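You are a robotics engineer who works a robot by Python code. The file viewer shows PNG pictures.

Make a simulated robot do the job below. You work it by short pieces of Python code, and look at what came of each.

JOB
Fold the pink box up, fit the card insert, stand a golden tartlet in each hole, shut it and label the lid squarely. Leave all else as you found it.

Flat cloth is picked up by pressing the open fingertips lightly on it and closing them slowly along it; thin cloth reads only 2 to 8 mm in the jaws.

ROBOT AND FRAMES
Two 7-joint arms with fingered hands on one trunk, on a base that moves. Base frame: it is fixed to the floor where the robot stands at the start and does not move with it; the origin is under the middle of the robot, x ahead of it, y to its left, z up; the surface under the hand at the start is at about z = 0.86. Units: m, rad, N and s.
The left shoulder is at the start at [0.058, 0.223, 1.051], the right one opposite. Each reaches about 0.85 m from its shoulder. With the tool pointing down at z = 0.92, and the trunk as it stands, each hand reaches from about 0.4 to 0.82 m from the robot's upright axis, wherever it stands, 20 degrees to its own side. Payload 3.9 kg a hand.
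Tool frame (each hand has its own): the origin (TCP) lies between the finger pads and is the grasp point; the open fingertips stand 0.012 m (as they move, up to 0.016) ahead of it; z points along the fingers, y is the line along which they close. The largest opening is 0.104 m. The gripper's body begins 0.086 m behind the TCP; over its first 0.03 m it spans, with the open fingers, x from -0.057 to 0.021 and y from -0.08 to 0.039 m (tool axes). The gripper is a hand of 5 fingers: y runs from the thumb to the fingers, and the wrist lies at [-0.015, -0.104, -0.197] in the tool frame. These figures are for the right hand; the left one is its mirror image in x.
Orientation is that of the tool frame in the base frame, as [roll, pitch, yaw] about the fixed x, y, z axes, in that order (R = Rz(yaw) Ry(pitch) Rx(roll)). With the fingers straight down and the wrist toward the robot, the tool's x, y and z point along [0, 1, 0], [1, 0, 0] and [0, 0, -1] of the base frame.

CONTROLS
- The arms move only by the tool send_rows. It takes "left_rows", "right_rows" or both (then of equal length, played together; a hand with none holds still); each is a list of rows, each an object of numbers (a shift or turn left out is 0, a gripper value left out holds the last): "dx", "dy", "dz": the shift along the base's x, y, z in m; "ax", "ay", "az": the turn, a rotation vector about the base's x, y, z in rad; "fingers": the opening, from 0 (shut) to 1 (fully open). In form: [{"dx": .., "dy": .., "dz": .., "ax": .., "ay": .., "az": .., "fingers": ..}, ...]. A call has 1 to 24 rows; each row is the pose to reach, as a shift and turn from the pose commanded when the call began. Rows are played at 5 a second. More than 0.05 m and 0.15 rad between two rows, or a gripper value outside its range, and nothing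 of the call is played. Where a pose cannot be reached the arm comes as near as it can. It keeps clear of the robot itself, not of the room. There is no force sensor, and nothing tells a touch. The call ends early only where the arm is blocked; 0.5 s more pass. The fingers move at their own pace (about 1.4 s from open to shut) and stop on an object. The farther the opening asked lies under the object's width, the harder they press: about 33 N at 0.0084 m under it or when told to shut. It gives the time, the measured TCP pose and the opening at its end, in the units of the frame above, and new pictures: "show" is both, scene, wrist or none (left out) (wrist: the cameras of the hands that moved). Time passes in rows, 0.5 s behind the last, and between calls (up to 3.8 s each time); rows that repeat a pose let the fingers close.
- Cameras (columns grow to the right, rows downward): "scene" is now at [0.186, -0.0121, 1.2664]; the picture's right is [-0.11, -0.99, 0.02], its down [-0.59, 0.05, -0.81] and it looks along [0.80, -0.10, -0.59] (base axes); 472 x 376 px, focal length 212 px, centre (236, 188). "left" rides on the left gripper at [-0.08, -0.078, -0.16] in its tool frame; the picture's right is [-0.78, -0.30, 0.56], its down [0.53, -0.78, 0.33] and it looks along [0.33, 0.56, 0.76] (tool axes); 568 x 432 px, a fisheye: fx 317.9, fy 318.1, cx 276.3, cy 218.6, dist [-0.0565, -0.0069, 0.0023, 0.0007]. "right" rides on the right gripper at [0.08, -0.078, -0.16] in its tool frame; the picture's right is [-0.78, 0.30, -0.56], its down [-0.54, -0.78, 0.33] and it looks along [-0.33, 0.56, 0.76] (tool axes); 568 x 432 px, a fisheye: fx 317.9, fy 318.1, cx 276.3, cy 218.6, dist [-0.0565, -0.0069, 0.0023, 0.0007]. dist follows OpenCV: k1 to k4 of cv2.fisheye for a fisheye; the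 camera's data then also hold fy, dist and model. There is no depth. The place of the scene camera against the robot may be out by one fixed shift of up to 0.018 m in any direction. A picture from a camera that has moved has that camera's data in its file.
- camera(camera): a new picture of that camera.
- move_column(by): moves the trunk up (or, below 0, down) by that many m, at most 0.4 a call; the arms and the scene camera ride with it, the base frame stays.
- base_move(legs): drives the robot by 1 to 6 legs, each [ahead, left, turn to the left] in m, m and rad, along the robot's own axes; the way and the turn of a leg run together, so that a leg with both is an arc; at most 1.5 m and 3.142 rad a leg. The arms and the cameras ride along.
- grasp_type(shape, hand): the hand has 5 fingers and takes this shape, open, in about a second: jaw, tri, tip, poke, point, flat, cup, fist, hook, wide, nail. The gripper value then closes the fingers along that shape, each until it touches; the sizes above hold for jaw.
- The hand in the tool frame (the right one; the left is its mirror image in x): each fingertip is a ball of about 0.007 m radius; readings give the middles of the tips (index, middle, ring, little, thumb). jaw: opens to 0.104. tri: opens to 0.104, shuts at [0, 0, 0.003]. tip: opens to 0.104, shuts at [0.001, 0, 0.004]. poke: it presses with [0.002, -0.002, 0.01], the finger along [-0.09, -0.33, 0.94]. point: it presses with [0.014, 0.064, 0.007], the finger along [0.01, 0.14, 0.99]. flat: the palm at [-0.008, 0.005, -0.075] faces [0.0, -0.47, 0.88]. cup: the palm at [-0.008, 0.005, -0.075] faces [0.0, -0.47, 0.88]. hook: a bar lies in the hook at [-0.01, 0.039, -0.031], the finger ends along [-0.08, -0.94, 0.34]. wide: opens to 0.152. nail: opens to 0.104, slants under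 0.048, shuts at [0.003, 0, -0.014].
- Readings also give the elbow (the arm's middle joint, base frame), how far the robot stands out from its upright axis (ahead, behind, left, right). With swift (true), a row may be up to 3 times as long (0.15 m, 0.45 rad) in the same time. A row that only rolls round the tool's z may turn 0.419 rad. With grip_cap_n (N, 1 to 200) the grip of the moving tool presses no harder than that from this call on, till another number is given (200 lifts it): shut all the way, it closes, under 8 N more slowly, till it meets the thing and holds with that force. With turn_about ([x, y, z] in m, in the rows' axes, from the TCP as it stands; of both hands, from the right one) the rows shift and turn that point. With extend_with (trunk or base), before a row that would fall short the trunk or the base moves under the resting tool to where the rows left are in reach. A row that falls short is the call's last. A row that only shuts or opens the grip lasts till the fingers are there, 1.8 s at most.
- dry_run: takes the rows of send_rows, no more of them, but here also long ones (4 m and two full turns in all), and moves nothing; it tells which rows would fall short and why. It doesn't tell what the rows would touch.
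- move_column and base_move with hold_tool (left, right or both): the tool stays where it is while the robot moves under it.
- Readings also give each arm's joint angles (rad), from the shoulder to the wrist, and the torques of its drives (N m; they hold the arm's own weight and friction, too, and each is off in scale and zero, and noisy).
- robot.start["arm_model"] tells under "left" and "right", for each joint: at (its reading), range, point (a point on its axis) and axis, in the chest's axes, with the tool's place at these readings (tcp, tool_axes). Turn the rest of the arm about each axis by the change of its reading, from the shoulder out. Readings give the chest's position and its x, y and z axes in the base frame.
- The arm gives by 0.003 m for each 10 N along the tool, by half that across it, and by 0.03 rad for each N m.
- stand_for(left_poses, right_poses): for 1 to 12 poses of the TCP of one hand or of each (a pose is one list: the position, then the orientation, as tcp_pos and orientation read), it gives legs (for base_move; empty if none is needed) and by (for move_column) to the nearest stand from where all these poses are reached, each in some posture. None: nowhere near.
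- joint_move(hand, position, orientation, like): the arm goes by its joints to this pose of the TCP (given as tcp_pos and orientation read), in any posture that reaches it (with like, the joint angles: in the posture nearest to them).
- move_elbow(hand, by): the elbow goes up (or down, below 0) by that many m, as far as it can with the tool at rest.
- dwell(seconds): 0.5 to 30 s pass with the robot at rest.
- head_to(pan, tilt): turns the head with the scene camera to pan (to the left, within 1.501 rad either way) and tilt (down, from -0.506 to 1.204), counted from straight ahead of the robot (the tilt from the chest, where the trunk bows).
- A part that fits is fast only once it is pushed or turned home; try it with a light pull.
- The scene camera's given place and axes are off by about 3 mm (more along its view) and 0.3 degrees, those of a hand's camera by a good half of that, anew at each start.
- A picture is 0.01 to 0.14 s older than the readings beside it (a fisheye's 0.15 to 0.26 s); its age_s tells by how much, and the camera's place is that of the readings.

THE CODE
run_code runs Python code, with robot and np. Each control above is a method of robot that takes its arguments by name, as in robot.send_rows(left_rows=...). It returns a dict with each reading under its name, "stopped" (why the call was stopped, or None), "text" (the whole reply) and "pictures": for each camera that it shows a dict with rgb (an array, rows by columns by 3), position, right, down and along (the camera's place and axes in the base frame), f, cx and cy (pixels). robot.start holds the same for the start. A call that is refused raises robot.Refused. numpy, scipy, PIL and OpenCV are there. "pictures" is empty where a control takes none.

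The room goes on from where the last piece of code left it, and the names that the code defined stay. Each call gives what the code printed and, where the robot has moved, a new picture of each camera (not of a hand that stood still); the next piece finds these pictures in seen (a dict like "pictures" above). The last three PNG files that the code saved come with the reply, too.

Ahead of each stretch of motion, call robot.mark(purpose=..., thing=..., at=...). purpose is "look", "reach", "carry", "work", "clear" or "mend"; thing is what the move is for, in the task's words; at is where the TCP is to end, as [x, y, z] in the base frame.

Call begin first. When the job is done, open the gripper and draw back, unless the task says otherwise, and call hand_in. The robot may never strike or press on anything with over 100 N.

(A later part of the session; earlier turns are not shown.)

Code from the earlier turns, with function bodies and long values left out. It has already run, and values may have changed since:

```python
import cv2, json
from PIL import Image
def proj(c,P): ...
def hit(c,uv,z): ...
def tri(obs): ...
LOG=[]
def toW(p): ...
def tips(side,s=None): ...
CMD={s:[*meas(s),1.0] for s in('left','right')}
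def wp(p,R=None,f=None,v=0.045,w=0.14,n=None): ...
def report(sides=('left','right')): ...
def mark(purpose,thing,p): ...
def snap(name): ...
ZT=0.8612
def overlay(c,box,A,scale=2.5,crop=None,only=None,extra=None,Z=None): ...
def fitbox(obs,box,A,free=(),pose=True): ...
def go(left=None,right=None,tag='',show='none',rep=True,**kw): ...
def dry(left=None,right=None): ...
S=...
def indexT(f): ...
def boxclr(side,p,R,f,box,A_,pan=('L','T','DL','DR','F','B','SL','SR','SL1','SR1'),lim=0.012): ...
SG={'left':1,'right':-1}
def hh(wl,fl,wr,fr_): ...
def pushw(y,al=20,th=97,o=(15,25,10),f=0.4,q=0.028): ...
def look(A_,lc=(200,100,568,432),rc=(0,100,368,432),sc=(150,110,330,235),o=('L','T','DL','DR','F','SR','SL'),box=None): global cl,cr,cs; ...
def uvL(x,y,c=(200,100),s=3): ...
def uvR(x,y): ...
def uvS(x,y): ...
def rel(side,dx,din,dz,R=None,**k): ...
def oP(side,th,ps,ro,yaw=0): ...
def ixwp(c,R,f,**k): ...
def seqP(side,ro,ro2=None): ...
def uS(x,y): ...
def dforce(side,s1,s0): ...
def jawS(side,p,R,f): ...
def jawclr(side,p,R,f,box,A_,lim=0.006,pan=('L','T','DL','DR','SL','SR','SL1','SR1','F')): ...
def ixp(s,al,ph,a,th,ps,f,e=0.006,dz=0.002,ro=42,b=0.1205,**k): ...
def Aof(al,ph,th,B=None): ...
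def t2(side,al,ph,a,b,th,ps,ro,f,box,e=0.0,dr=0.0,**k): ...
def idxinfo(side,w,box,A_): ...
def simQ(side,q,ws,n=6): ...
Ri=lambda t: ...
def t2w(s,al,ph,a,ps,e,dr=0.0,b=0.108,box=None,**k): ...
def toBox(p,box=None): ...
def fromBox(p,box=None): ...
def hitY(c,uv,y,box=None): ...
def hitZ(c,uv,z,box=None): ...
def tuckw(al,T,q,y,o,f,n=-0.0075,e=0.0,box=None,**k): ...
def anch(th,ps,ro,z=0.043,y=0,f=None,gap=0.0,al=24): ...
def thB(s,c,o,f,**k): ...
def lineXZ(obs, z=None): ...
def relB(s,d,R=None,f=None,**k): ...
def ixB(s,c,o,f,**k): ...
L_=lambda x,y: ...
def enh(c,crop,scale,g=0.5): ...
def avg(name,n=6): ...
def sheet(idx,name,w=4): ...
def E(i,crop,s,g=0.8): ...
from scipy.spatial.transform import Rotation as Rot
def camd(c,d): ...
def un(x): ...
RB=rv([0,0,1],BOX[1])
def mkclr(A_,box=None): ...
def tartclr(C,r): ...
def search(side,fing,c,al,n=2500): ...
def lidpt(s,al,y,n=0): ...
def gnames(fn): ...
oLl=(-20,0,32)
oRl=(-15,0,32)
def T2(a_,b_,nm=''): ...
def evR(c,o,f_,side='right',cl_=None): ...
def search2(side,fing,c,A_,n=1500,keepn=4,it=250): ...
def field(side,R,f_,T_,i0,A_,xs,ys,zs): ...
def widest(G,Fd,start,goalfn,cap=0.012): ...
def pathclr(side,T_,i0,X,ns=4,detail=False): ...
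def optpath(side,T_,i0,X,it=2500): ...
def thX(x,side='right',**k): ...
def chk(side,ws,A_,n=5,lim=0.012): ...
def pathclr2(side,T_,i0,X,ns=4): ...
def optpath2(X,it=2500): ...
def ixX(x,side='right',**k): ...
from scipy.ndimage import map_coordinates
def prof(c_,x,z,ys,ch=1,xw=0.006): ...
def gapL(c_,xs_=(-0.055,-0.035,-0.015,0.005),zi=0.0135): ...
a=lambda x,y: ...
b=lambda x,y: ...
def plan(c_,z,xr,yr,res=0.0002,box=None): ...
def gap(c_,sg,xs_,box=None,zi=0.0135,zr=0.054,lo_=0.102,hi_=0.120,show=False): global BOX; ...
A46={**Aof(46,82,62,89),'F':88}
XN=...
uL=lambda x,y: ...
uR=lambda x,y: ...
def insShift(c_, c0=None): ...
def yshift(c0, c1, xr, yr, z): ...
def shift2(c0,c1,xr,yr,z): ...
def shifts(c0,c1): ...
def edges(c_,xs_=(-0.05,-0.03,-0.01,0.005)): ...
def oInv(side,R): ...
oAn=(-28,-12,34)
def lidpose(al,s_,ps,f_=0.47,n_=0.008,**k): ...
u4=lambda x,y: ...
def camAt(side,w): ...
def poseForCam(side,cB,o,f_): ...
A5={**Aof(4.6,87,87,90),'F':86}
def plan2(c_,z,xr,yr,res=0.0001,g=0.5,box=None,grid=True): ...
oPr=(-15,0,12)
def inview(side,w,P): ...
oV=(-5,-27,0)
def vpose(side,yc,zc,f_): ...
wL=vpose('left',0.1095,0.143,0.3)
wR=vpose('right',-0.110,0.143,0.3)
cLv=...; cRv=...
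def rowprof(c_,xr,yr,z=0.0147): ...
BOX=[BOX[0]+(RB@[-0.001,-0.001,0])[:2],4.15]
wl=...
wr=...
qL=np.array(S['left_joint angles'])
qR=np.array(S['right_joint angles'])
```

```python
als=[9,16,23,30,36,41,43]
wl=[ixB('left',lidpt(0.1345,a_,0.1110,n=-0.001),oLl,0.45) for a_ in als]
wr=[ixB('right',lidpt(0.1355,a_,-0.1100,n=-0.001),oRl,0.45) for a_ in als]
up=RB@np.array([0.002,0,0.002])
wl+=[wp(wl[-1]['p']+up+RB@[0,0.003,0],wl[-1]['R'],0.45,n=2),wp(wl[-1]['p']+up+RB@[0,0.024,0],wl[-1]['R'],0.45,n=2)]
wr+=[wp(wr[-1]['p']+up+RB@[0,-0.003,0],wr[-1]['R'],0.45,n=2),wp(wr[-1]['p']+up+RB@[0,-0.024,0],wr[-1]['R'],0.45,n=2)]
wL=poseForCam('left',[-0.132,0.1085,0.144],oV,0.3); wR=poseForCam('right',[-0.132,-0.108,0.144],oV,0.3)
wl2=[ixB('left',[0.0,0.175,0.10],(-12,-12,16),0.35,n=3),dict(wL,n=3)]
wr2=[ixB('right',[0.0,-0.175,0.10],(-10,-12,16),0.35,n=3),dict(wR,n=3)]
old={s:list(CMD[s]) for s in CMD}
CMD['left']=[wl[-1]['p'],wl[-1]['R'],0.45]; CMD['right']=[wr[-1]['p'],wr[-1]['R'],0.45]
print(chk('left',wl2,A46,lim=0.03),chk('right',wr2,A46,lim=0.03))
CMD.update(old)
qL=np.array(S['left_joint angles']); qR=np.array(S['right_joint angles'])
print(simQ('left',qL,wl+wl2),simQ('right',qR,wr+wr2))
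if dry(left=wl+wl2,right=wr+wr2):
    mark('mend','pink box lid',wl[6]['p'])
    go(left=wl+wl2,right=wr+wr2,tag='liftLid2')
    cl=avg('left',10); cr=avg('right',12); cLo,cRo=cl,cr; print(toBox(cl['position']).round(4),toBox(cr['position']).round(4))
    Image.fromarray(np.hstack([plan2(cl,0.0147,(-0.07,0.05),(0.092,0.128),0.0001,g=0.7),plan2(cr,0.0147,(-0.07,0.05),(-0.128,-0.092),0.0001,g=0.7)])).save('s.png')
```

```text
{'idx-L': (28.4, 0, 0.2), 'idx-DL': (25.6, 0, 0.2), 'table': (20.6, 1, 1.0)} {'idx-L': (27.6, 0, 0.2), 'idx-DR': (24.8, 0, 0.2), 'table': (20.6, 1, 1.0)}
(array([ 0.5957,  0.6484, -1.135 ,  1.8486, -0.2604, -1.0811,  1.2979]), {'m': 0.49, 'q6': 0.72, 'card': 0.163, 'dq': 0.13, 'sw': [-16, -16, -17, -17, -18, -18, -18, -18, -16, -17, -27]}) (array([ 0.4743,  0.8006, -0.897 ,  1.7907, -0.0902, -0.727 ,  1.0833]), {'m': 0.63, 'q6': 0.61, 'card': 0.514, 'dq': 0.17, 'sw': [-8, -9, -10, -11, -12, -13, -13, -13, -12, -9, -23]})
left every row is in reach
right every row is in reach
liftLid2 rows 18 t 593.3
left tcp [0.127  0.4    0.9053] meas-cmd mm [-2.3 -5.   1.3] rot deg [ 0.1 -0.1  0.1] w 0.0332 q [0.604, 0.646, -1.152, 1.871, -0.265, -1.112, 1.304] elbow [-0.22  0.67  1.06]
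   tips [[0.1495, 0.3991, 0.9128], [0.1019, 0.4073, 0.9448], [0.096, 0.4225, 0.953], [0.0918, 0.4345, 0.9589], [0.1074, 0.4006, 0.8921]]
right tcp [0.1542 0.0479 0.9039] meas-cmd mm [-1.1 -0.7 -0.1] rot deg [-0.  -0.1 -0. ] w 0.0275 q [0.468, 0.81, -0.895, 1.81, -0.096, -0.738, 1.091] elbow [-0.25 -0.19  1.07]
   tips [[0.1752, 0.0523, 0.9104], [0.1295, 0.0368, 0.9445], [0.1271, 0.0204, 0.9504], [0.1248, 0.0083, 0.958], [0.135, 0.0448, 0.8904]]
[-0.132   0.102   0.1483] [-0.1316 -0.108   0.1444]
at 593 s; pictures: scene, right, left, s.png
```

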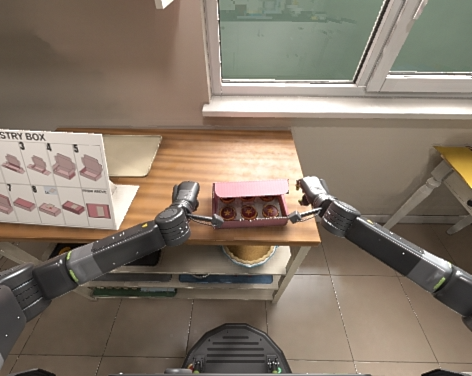

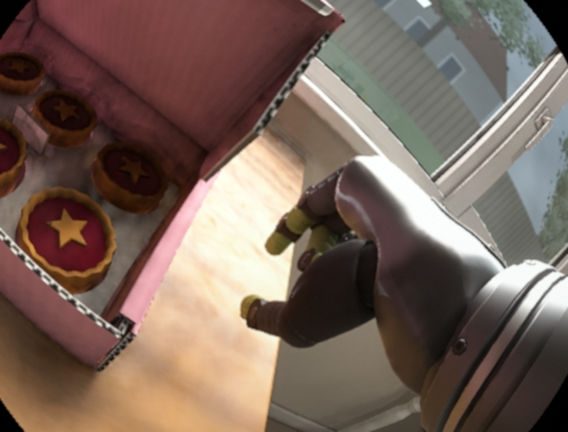

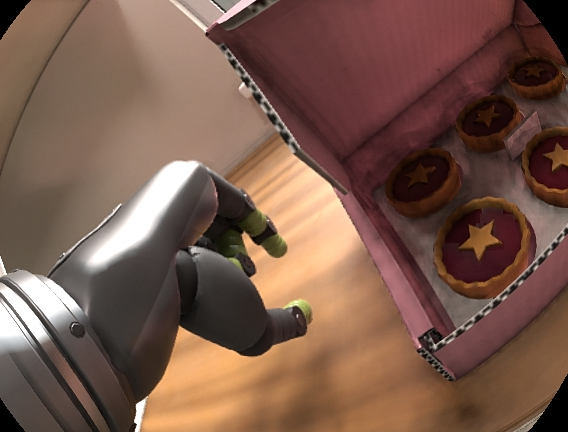

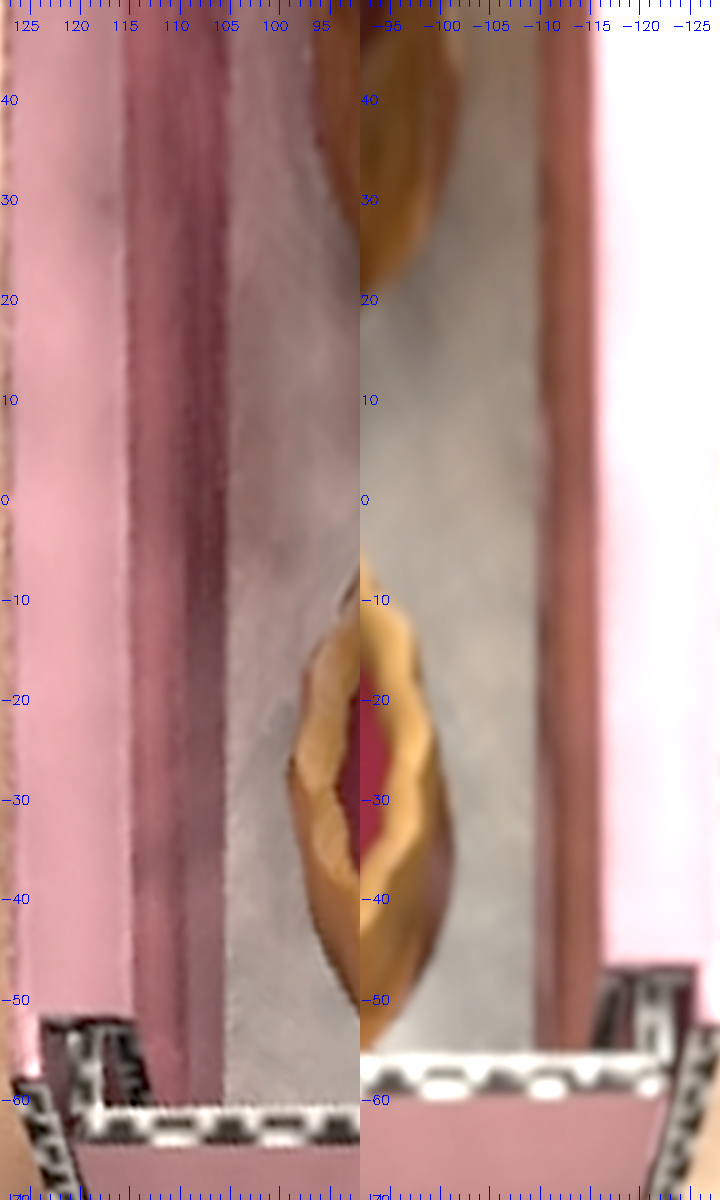

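```python
def lineprof(c_,x,yr,z=0.0147,xw=0.005,sig=0.00025):
    xs=np.arange(x-xw,x+xw,0.0004); ys=np.arange(yr[0],yr[1],0.00005); X,Y=np.meshgrid(xs,ys,indexing='ij')
    uv=np.array(proj(c_,fromBox(np.c_[X.ravel(),Y.ravel(),np.full(X.size,z)])))
    v=np.array([map_coordinates(c_['rgb'][...,k].astype(float),[uv[:,1],uv[:,0]],order=3).reshape(X.shape).mean(0) for k in range(3)])
    return ys,cv2.GaussianBlur(v,(0,0),sigmaX=sig/0.00005,sigmaY=1e-3)
def real(c_,xp,yp,z):
    o=toBox(c_['position']); k=(o[2]-z)/(o[2]-0.0147); return o[0]+(xp-o[0])*k,o[1]+(yp-o[1])*k
def pick(ys,sig_,lo,hi,sg):
    g=np.gradient(sig_)*sg; m=(np.abs(ys)>lo)&(np.abs(ys)<hi); return ys[np.argmax(np.where(m,g,-99))]
def sides(c_,sg,xs=np.arange(-0.05,0.036,0.007),rng_=((0.1035,0.108),(0.1083,0.1115),(0.113,0.118))):
    out={'ins':[],'bot':[],'roll':[]}
    for x in xs:
        ys,v=lineprof(c_,x,sorted((sg*0.100,sg*0.121)))
        out['ins'].append(real(c_,x,pick(ys,v[1],*rng_[0],-sg),0.0147))
        out['bot'].append(real(c_,x,pick(ys,v[0],*rng_[1],sg),0.003))
        out['roll'].append(real(c_,x,pick(ys,v[1],*rng_[2],sg),0.052))
    return {k:np.array(v) for k,v in out.items()}
def rfit(P,slope=None):
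    w=np.ones(len(P))
    for _ in range(8):
        co=np.polyfit(P[:,0],P[:,1],1,w=w) if slope is None else np.array([slope,np.average(P[:,1]-slope*P[:,0],weights=w*w)])
        r_=P[:,1]-np.polyval(co,P[:,0]); w=1/np.maximum(np.abs(r_),0.0001)**0.5
    return co,np.median(np.abs(r_))
def rep(c_,sg,**k):
    o=sides(c_,sg,**k); cr_,e=rfit(o['roll']); ci,e2=rfit(o['ins']); cb,e3=rfit(o['bot'],cr_[0])
    print('roll',(o['roll'][:,1]*1000).round(1)); print('bot',(o['bot'][:,1]*1000).round(1)); print('ins',(o['ins'][:,1]*1000).round(1))
    print('slopes',round(cr_[0],4),round(ci[0],4),'res',np.round([e*1000,e2*1000,e3*1000],2))
    for x in(-0.055,0.011): 
        r_,b_,i_=[np.polyval(c,x)*sg*1000 for c in(cr_,cb,ci)]; print(x,'roll-ins %.2f bot-ins %.2f at deck %.2f'%(r_-i_,b_-i_,b_+0.24*(r_-b_)-i_))
rep(cLo,1); rep(cRo,-1,rng_=((0.1075,0.1115),(0.1105,0.1135),(0.1135,0.118)))
Image.fromarray(np.hstack([plan2(cRo,0.0147,(-0.06,0.03),(-0.12,-0.104),0.00008,g=0.7,grid=True)[:,:200].repeat(3,1)])).save('s.png')
```

```text
roll [111.3 111.3 111.3 111.4 111.4 111.4 111.6 111.6 111.6 111.7 111.7 111.8 111.8]
bot [111.4 111.8 112.1 112.2 112.3 110.2 110.3 110.4 112.2 110.5 110.6 110.8 112.3]
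ins [105.5 105.5 105.4 105.4 105.4 105.3 105.3 105.3 105.1 105.2 105.2 105.1 105.1]
slopes 0.0096 -0.0053 res [0.01 0.02 0.78]
-0.055 roll-ins 5.84 bot-ins 5.58 at deck 5.64
0.011 roll-ins 6.82 bot-ins 6.56 at deck 6.63
roll [-114.6 -113.9 -113.9 -113.8 -113.8 -113.7 -113.6 -113.6 -113.5 -113.5 -113.4 -113.4 -113.3]
bot [-113.  -113.1 -113.1 -113.2 -113.  -112.8 -112.7 -112.7 -112.7 -112.4 -112.4 -112.7 -112.7]
ins [-109.3 -109.3 -109.3 -109.4 -109.5 -109.6 -109.6 -109.6 -109.9 -109.7 -109.8 -109.7 -109.6]
slopes 0.0112 -0.0063 res [0.02 0.05 0.09]
-0.055 roll-ins 4.55 bot-ins 4.20 at deck 4.28
0.011 roll-ins 3.39 bot-ins 3.04 at deck 3.12
at 593 s; pictures: s.png
```

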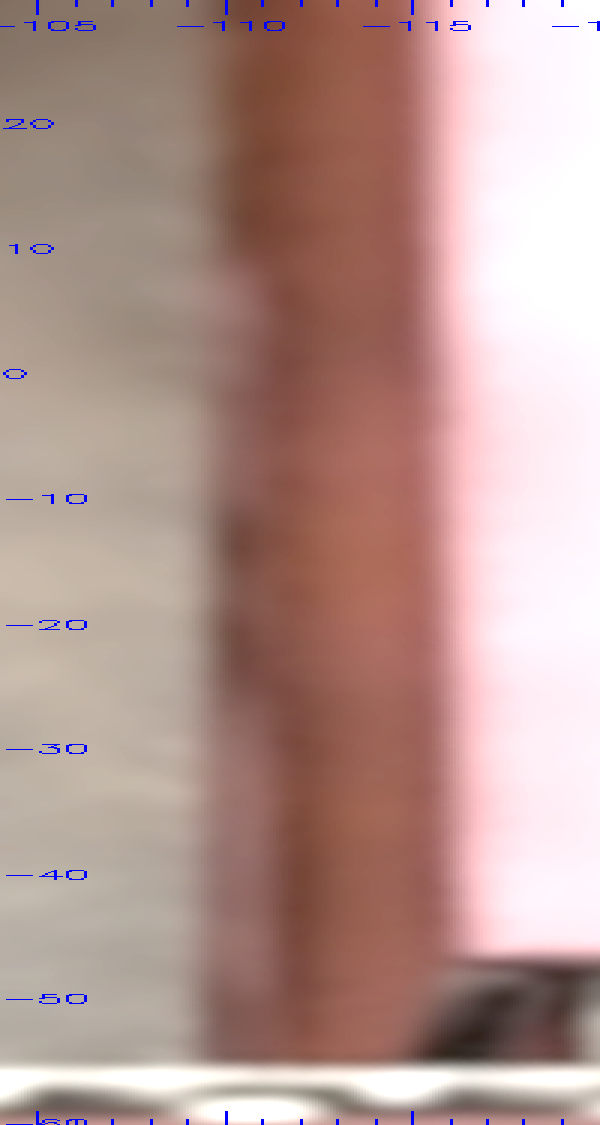

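```python
import inspect
cL0=avg('left',8); cR0=avg('right',8); cS0=avg('scene',3)
rep(cL0,1); rep(cR0,-1)
from PIL import Image
Image.fromarray(enh(cL0,(0,0,568,432),2,0.6)).save('a.png')
Image.fromarray(enh(cR0,(0,0,568,432),2,0.6)).save('b.png')
Image.fromarray(enh(cS0,(100,80,400,376),3,0.8)).save('c.png')
report()
print(A46, A5)
```

```text
roll [111.3 111.3 111.3 111.4 111.4 111.4 111.6 111.6 111.6 111.7 111.7 111.8 111.9]
bot [111.4 111.8 112.1 112.2 112.3 110.2 110.3 110.4 112.2 110.4 110.6 110.7 112.3]
ins [105.5 105.5 105.5 105.4 105.3 105.3 105.3 105.3 105.1 105.2 105.2 105.1 105.1]
slopes 0.0097 -0.0053 res [0.02 0.03 0.79]
-0.055 roll-ins 5.85 bot-ins 5.58 at deck 5.64
0.011 roll-ins 6.83 bot-ins 6.56 at deck 6.63
roll [-111.5 -113.9 -113.9 -113.8 -113.8 -113.7 -113.6 -113.6 -113.5 -113.5 -113.4 -113.4 -113.3]
bot [-110.6 -110.5 -108.3 -108.3 -111.1 -111.2 -111.8 -111.8 -108.3 -111.8 -111.8 -111.8 -111.8]
ins [-106.4 -107.  -107.2 -107.2 -106.2 -106.7 -106.8 -107.4 -106.1 -107.  -106.8 -108.  -107.1]
slopes 0.0097 -0.0055 res [0.02 0.31 0.98]
-0.055 roll-ins 7.17 bot-ins 5.07 at deck 5.58
0.011 roll-ins 6.16 bot-ins 4.07 at deck 4.57
left tcp [0.127  0.4    0.9053] meas-cmd mm [-2.3 -5.   1.3] rot deg [ 0.1 -0.1  0.1] w 0.0332 q [0.604, 0.646, -1.152, 1.871, -0.265, -1.112, 1.304] elbow [-0.22  0.67  1.06]
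   tips [[0.1495, 0.3991, 0.9128], [0.1019, 0.4073, 0.9448], [0.096, 0.4225, 0.953], [0.0918, 0.4345, 0.9589], [0.1074, 0.4006, 0.8921]]
right tcp [0.1542 0.0479 0.9039] meas-cmd mm [-1.1 -0.7 -0.1] rot deg [-0.  -0.1 -0. ] w 0.0275 q [0.468, 0.81, -0.895, 1.81, -0.096, -0.738, 1.091] elbow [-0.25 -0.19  1.07]
   tips [[0.1752, 0.0523, 0.9104], [0.1295, 0.0368, 0.9445], [0.1271, 0.0204, 0.9504], [0.1248, 0.0083, 0.958], [0.135, 0.0448, 0.8904]]
{'F': 88, 'B': 89, 'L': 45, 'T': 62, 'DL': 82, 'DR': 82, 'FL': 90, 'FR': 90, 'BL': 90, 'BR': 90, 'SL': 88, 'SL1': 90, 'SL2': 90, 'SR': 88, 'SR1': 90, 'SR2': 90} {'F': 86, 'B': 90, 'L': 85.4, 'T': 87, 'DL': 87, 'DR': 87, 'FL': 90, 'FR': 90, 'BL': 90, 'BR': 90, 'SL': 88, 'SL1': 90, 'SL2': 90, 'SR': 88, 'SR1': 90, 'SR2': 90}
at 593 s; pictures: a.png, b.png, c.png
```

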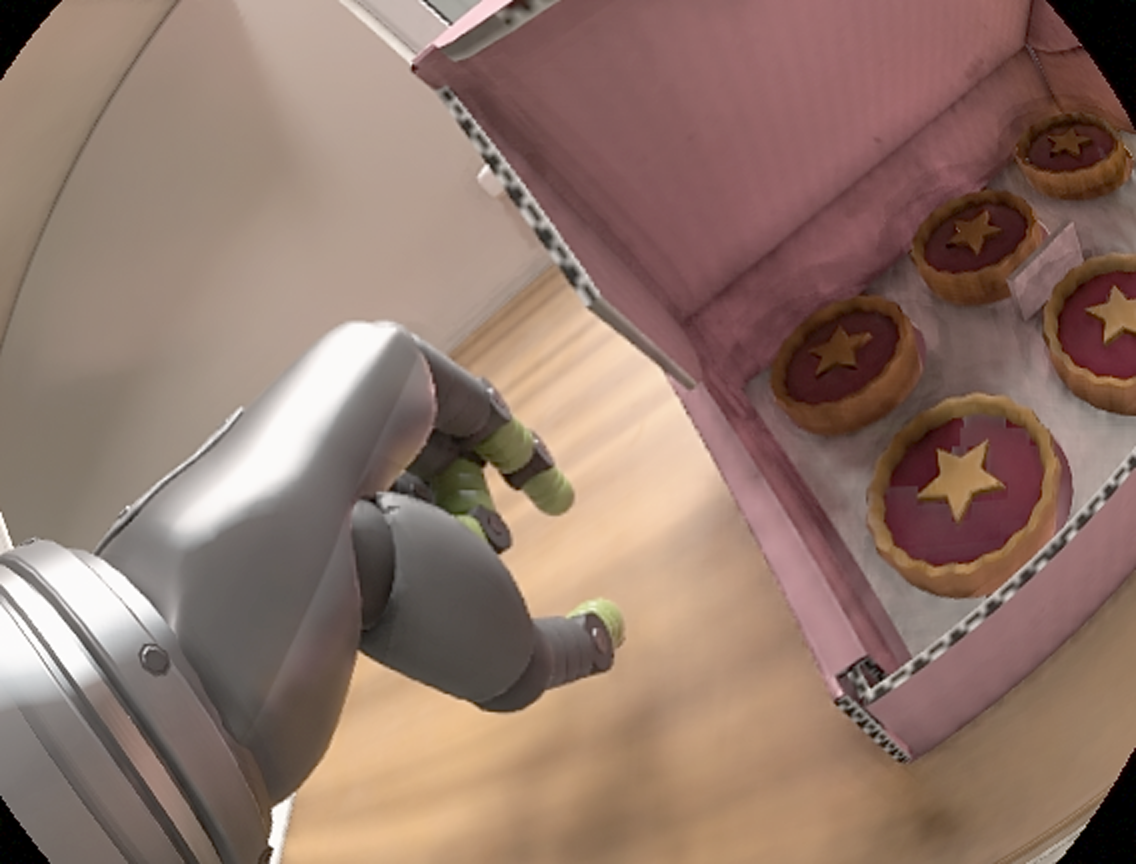

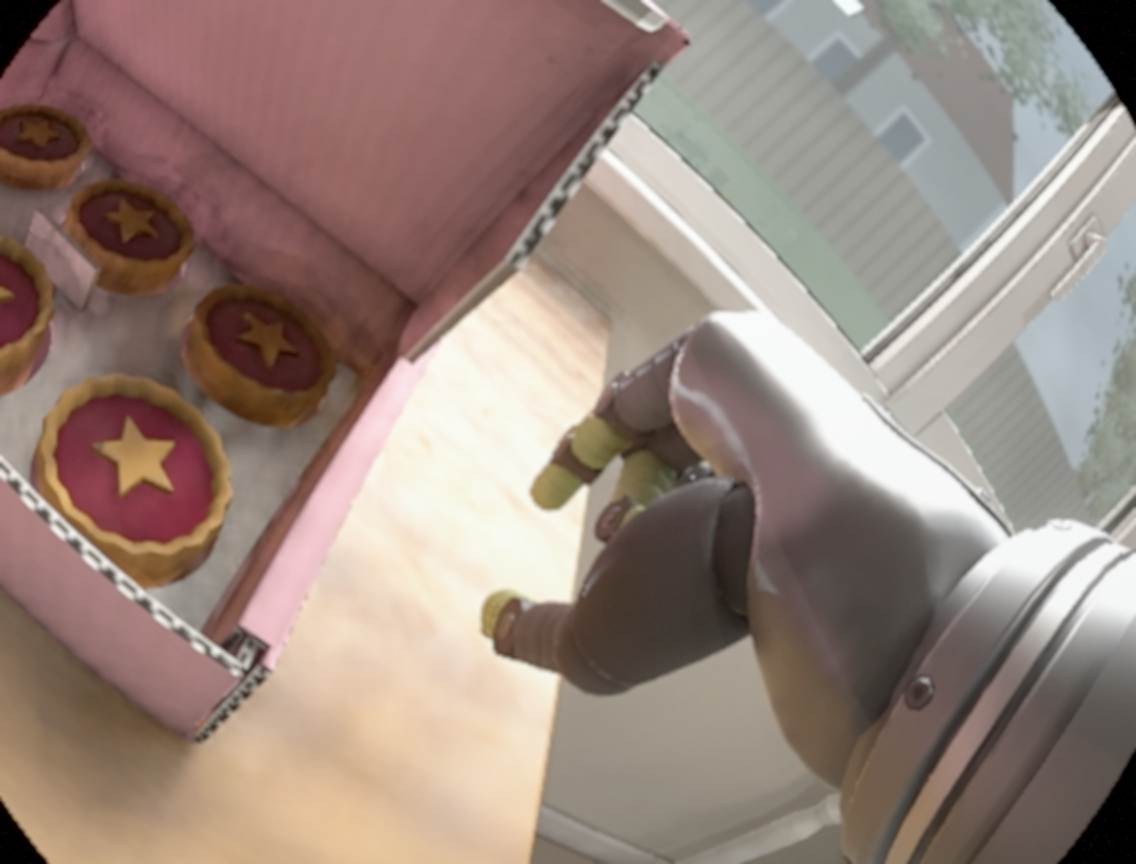

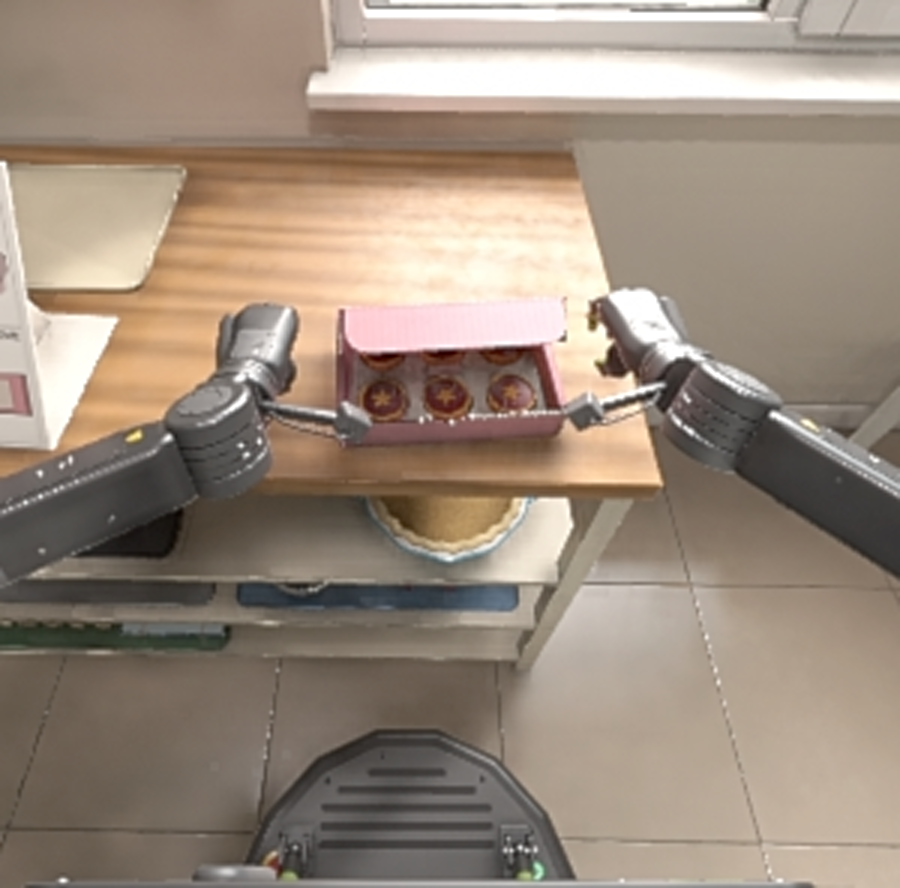

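```python
ws=[ixX([-0.075,-0.14,0.115,-6,8,35,.7])]+[ixX(x) for x in XN]
print(chk('right',ws,A46))
wl=dict(p=CMD['left'][0],R=CMD['left'][1])
for w in ws: print(hh(wl,0.3,w,w['f']), w['p'].round(3))
print(dry(right=ws))
print([ (i,l[0] if isinstance(l,(list,tuple)) else l) for i,l in enumerate(LOG)][-30:] if not isinstance(LOG[-1],dict) else [(l.get('tag'),) for l in LOG[-30:]])
```

```text
{'curl-F': (1.9, 4, 0.4), 'curl-T': (2.8, 3, 0.8), 'curl-SR': (8.3, 4, 1.0), 'curl-SR1': (3.1, 4, 1.0), 'body-T': (11.0, 4, 0.8), 'curl-DR': (8.8, 4, 1.0), 'th-F': (8.0, 4, 1.0)}
0.203 [0.016 0.083 0.975]
0.135 [0.01  0.147 0.941]
0.112 [0.046 0.162 0.92 ]
0.109 [0.067 0.181 0.909]
0.101 [0.079 0.197 0.894]
right every row is in reach
True
[(209, 'anchor'), (210, 'tuckIn'), (211, 'lower1'), (212, 'lower2'), (213, 'pressLid'), (214, 'elbowR'), (215, 'toLidSides'), (216, 'holdLid'), (217, 'liftLid'), (218, 'toNudge'), (219, 'atTab'), (220, 'nudge1'), (221, 'nudge2'), (222, 'nudge3'), (223, 'nudge4'), (224, 'nudge5'), (225, 'nudge6'), (226, 'nudgeUp'), (227, 'nudge7'), (228, 'nudge8'), (229, 'reTuckFace'), (230, 'reTuckFace'), (231, 'reTuckIn'), (232, 'reLower'), (233, 'rePress'), (234, 'lookR'), (235, 'firm1'), (236, 'lookBoth'), (237, 'holdLid2'), (238, 'liftLid2')]
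at 593 s; pictures: scene
```

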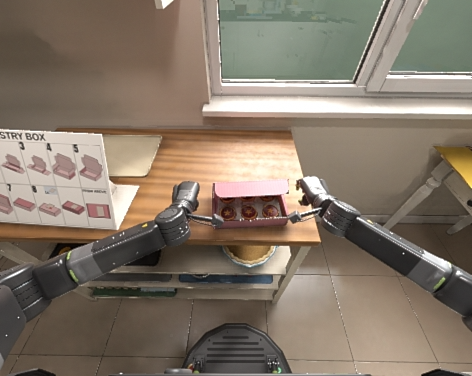

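```python
for w in ws:
    cp=w['p']+w['R']@np.array([0.08,-0.078,-0.16]); print(toBox(cp).round(3), np.linalg.norm(cp-cL0['position']).round(3))
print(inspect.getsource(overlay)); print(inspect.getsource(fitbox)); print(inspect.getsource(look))
for i in range(217,229):
    l=LOG[i]; print(l[0],l[1],type(l[2]) if len(l)>2 else None)
```

```text
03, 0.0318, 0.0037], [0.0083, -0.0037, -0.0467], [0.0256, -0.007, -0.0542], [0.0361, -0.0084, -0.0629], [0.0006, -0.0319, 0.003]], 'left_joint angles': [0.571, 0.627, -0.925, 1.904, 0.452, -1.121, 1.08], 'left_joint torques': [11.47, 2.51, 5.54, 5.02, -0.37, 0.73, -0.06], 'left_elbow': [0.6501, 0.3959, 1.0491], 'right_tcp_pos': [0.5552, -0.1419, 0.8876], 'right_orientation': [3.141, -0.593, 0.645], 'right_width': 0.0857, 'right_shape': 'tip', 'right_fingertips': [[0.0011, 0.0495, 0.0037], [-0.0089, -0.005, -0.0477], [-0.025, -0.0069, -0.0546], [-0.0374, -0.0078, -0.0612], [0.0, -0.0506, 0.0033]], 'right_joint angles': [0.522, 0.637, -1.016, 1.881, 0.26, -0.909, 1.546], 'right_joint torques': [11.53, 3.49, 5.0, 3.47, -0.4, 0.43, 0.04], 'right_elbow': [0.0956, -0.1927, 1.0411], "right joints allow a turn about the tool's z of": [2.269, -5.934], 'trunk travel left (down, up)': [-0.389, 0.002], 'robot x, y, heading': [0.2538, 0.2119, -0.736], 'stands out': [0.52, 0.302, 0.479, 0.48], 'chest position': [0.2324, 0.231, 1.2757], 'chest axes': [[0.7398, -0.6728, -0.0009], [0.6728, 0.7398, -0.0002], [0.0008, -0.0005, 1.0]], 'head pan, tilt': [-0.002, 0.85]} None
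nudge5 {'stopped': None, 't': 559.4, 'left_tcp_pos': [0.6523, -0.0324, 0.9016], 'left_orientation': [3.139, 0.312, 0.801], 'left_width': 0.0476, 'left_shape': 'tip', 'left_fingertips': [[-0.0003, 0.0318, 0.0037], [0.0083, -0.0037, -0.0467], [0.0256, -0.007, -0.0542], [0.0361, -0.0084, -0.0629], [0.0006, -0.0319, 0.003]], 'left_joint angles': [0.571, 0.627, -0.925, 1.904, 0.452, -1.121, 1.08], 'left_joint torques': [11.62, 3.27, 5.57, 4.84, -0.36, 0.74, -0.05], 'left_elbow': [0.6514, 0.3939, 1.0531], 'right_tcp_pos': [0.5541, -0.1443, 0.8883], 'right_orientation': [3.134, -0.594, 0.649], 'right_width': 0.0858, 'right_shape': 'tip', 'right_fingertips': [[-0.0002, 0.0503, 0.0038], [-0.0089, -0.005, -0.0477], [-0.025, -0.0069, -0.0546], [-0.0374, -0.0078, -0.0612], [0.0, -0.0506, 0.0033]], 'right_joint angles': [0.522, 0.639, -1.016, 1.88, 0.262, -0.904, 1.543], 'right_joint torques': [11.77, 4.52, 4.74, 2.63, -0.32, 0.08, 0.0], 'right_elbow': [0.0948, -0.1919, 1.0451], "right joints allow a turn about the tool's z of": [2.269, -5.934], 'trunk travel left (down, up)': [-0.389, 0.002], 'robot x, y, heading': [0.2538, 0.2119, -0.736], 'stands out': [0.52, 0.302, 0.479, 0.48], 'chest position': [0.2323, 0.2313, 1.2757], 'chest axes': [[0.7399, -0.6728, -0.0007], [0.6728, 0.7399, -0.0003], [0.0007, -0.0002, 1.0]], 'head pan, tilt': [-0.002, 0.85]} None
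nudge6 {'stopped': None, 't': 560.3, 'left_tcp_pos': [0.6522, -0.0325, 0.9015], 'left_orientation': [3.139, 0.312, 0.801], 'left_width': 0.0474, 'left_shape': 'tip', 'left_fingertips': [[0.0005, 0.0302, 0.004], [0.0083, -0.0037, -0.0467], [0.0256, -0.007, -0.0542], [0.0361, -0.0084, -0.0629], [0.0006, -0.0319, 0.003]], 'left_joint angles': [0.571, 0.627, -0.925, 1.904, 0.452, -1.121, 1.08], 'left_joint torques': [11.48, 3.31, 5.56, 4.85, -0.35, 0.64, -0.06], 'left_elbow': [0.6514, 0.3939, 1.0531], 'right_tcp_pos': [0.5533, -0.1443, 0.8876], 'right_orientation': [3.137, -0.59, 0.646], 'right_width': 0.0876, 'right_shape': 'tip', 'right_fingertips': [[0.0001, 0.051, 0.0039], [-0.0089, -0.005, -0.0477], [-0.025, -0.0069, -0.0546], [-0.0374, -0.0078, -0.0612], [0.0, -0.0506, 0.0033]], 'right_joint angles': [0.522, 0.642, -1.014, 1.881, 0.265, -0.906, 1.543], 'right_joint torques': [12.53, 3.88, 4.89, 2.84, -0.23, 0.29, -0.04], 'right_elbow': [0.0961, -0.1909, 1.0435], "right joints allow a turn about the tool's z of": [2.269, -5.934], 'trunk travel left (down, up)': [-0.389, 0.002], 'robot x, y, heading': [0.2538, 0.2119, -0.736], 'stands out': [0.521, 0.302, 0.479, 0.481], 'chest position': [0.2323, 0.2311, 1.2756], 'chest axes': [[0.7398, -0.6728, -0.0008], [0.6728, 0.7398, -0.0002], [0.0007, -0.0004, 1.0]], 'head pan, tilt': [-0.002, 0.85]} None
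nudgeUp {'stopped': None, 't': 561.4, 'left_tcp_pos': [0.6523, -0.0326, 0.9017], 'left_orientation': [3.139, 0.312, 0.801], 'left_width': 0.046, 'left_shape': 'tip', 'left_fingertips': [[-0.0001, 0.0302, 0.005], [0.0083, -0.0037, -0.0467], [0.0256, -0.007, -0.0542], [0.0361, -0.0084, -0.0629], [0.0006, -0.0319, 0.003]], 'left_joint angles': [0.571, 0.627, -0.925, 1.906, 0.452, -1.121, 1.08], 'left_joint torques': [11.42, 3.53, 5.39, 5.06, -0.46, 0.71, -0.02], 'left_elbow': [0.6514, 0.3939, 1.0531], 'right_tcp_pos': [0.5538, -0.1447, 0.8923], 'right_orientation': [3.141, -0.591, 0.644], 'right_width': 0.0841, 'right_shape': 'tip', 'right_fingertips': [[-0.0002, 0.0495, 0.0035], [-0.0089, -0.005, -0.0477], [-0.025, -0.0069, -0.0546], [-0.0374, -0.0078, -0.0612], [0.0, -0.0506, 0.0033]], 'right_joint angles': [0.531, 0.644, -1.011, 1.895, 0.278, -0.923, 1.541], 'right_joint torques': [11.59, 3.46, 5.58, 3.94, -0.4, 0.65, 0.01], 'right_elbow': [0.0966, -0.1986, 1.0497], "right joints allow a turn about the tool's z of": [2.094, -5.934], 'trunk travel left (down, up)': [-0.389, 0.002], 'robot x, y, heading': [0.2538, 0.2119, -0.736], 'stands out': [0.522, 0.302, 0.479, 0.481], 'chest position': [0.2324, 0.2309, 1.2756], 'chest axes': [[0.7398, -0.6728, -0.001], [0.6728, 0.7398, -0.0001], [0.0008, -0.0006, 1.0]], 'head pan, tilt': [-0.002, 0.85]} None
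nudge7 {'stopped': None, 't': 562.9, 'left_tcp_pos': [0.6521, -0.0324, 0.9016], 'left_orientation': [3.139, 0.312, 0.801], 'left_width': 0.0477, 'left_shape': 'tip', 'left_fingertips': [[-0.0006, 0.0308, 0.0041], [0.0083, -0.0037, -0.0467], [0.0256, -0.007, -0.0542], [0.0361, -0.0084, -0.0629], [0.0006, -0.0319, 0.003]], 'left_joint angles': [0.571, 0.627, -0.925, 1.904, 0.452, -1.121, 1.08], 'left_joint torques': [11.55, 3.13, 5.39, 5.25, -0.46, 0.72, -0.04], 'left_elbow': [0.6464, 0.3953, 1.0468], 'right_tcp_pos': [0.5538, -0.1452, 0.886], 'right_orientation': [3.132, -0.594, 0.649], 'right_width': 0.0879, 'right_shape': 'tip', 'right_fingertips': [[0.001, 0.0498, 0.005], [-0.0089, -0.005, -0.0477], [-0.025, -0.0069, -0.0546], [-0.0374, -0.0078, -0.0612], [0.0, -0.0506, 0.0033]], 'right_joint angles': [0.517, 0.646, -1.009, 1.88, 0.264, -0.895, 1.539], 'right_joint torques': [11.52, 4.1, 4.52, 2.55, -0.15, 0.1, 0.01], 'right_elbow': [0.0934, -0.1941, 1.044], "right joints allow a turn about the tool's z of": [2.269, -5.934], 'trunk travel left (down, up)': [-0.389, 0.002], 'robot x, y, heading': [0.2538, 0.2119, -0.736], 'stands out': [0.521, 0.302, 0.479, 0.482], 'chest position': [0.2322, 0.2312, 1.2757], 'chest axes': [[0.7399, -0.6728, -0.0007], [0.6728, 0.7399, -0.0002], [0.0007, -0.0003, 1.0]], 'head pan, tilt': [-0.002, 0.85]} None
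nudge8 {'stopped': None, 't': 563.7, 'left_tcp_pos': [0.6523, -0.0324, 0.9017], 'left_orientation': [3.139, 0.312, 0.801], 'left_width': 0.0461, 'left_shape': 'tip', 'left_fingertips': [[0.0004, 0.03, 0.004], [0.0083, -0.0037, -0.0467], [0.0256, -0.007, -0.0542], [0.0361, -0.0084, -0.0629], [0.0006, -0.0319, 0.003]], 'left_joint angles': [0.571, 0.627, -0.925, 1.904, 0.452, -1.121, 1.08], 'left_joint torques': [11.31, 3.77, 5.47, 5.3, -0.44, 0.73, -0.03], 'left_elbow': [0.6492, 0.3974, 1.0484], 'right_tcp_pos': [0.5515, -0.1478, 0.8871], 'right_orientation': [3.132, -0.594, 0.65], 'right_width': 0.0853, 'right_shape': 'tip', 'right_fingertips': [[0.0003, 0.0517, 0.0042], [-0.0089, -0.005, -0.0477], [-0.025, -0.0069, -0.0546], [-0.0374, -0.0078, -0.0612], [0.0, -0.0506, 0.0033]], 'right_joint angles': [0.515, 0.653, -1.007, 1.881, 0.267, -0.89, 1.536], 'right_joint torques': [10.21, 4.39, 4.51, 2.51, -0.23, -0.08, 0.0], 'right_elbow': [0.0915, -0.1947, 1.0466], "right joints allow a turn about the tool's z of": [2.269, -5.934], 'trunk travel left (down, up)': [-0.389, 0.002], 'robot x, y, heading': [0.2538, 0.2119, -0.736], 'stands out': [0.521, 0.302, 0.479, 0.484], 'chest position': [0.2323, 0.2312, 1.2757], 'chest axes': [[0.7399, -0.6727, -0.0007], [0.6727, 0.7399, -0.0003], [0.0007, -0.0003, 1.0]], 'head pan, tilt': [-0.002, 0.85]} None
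at 593 s; pictures: none, as the robot has not moved
```

```python
for w in ws:
    cp=w['p']+w['R']@np.array([0.08,-0.078,-0.16]); print(toBox(cp).round(3), np.linalg.norm(cp-cL0['position']).round(3))
for i in range(218,229):
    l=LOG[i][1]
    R_=Rot.from_euler('xyz',l['right_orientation']).as_matrix()
    print(LOG[i][0], toBox(toW(np.array(l['right_tcp_pos'])+R_@indexT(0.83))).round(4))
```

```text
[-0.219 -0.143  0.28 ] 0.291
[-0.235 -0.036  0.234] 0.192
[-0.198 -0.024  0.213] 0.156
[-0.158 -0.032  0.217] 0.153
[-0.128 -0.029  0.21 ] 0.144
toNudge [-0.0768 -0.0935  0.0891]
atTab [ 0.0033 -0.0335  0.0304]
nudge1 [ 0.0023 -0.0256  0.0269]
nudge2 [ 0.0029 -0.0252  0.0255]
nudge3 [ 0.0026 -0.0245  0.0266]
nudge4 [ 0.0017 -0.0252  0.0231]
nudge5 [ 0.0024 -0.0277  0.0241]
nudge6 [ 0.0018 -0.0283  0.0233]
nudgeUp [ 0.0024 -0.0283  0.0278]
nudge7 [ 0.0027 -0.0287  0.0219]
nudge8 [ 0.0026 -0.0321  0.023 ]
at 593 s; pictures: none, as the robot has not moved
```

```python
look(A46,lc=(150,0,568,400),rc=(0,0,400,400),sc=(190,160,330,245))
```

```text
at 593 s; pictures: s.png, l.png, r.png
```

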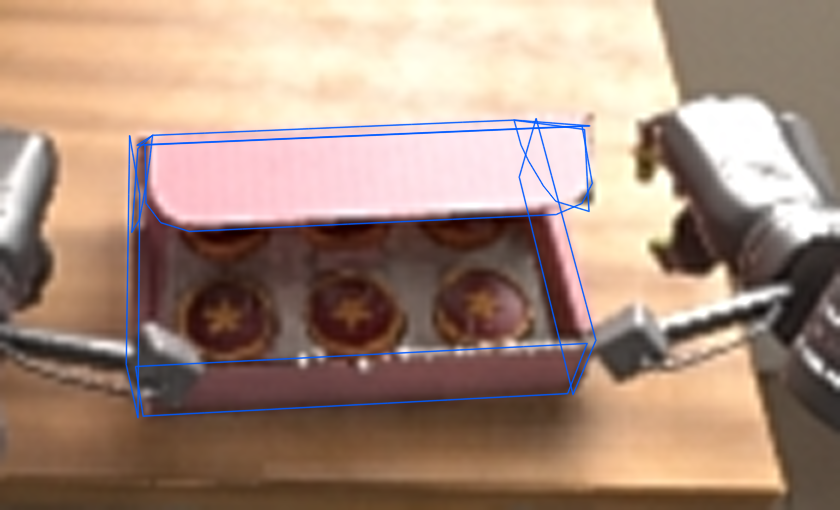

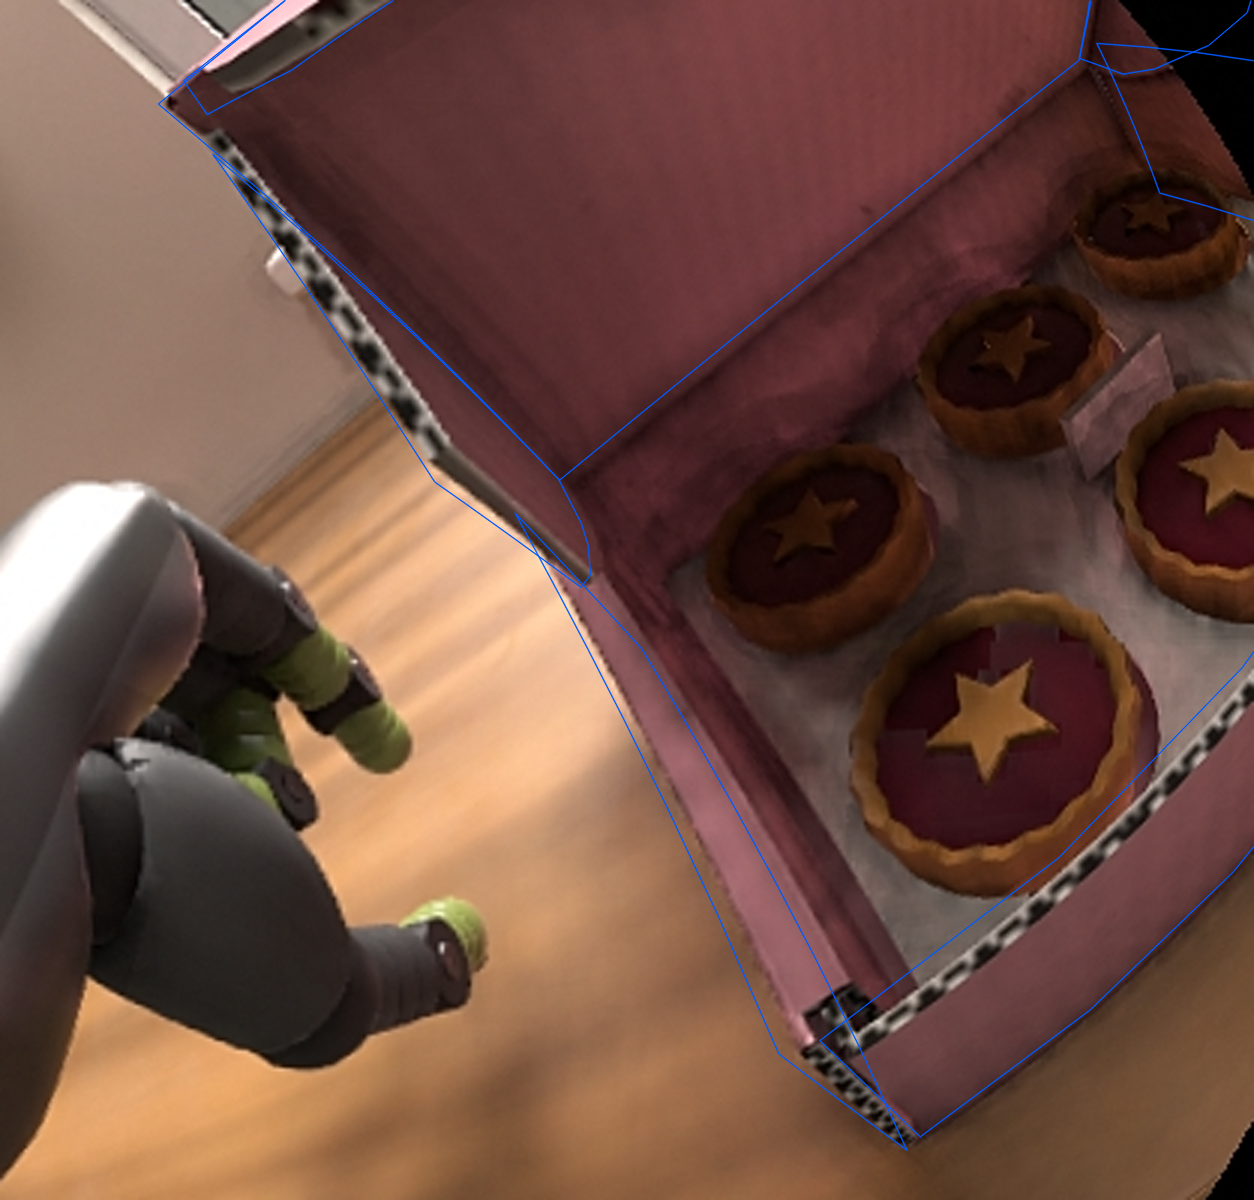

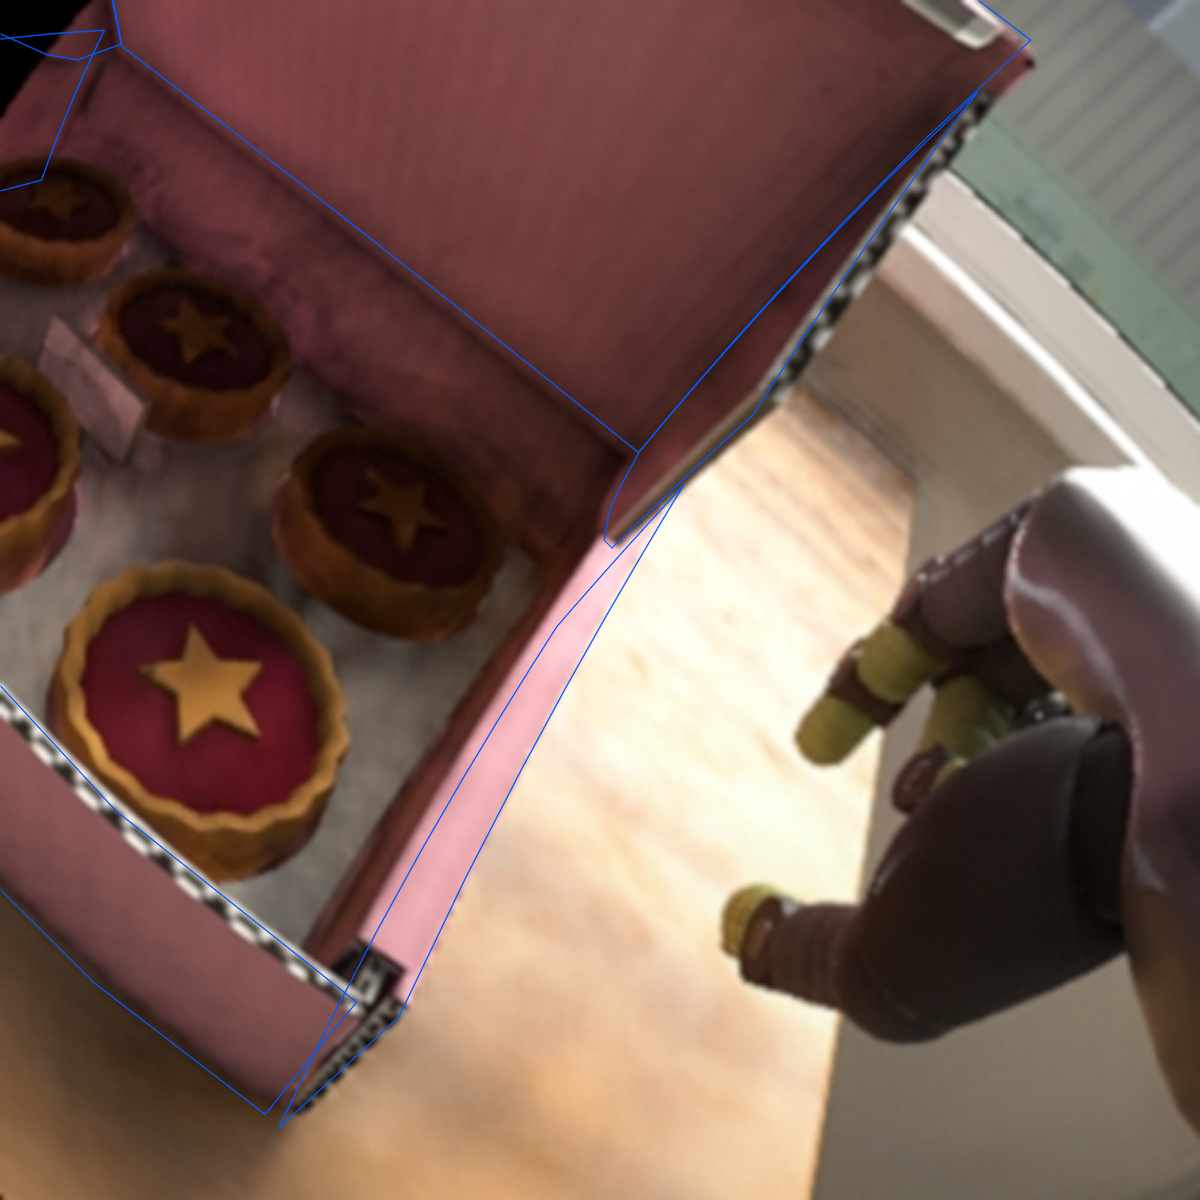

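```python
Image.fromarray(enh(cL0,(480,90,568,180),10,0.5)).save('a.png')
Image.fromarray(enh(cR0,(0,85,88,175),10,0.5)).save('b.png')
```

```text
at 593 s; pictures: a.png, b.png
```

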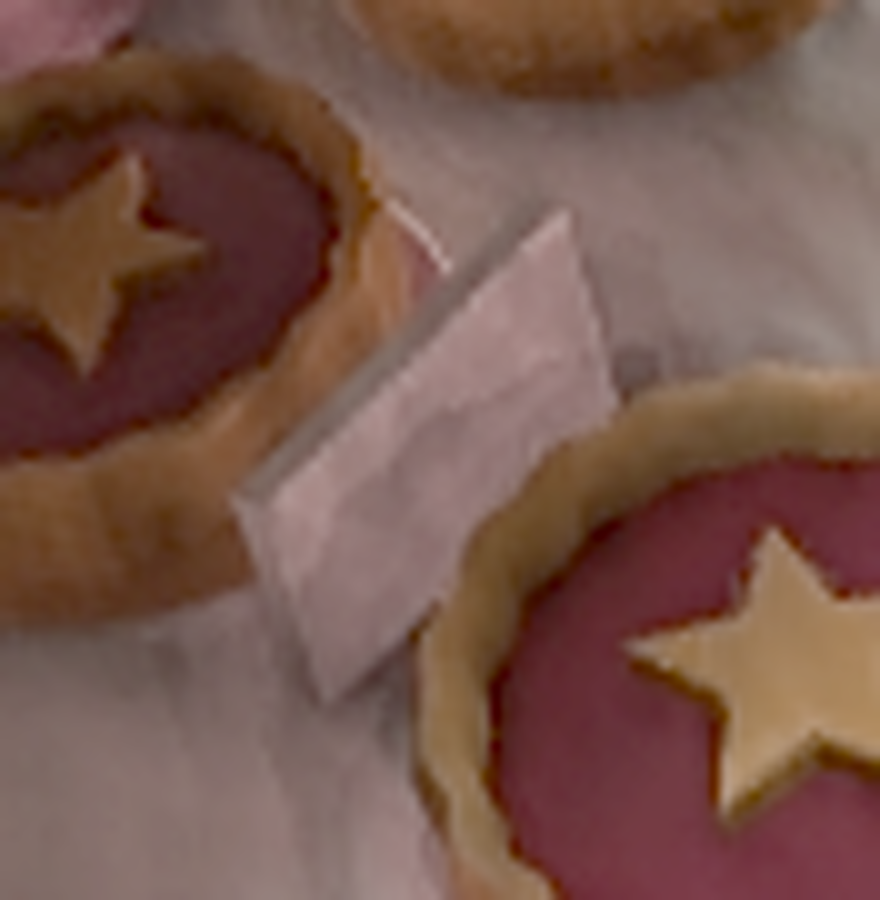

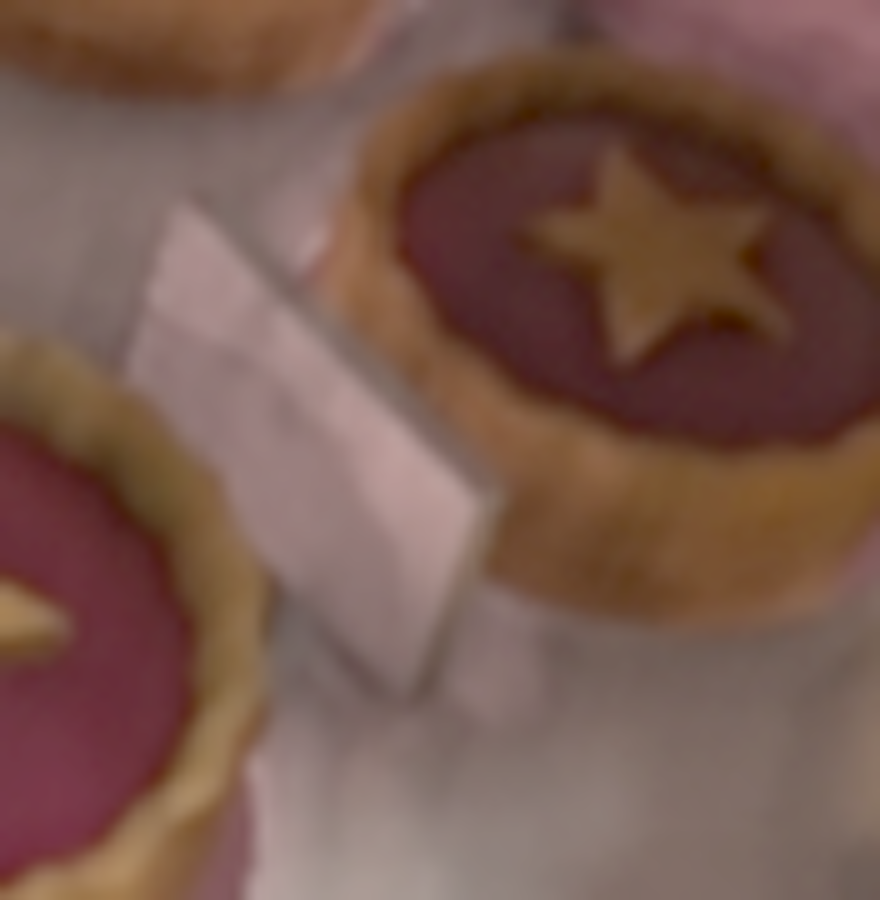

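```python
def tt(a,b,nm):
    ua=(np.array(a)+0.5)/10-0.5+[480,90]; ub=(np.array(b)+0.5)/10-0.5+[0,85]
    t=tri([(cL0,ua),(cR0,ub)]); print(nm,(toBox(t[0])*1000).round(1),np.round(t[1],1))
tt((570,208),(482,512),'right top front')
tt((268,505),(180,203),'left top front')
tt((548,198),(503,492),'right top back')
print(toBox(hit(cR0,(np.array((410,700))+0.5)/10-0.5+[0,85],ZT+0.0147))*1000, toBox(hit(cL0,(np.array((332,705))+0.5)/10-0.5+[480,90],ZT+0.0147))*1000)
```

```text
right top front [  1.5 -21.3  30.3] [1.2 1.3]
left top front [ 1.5 14.9 30.9] [0.8 0.7]
right top back [  3.4 -21.   30.7] [1.4 1.5]
[  3.0161 -19.8345  14.7   ] [ 1.222  15.0986 14.7   ]
at 593 s; pictures: none, as the robot has not moved
```

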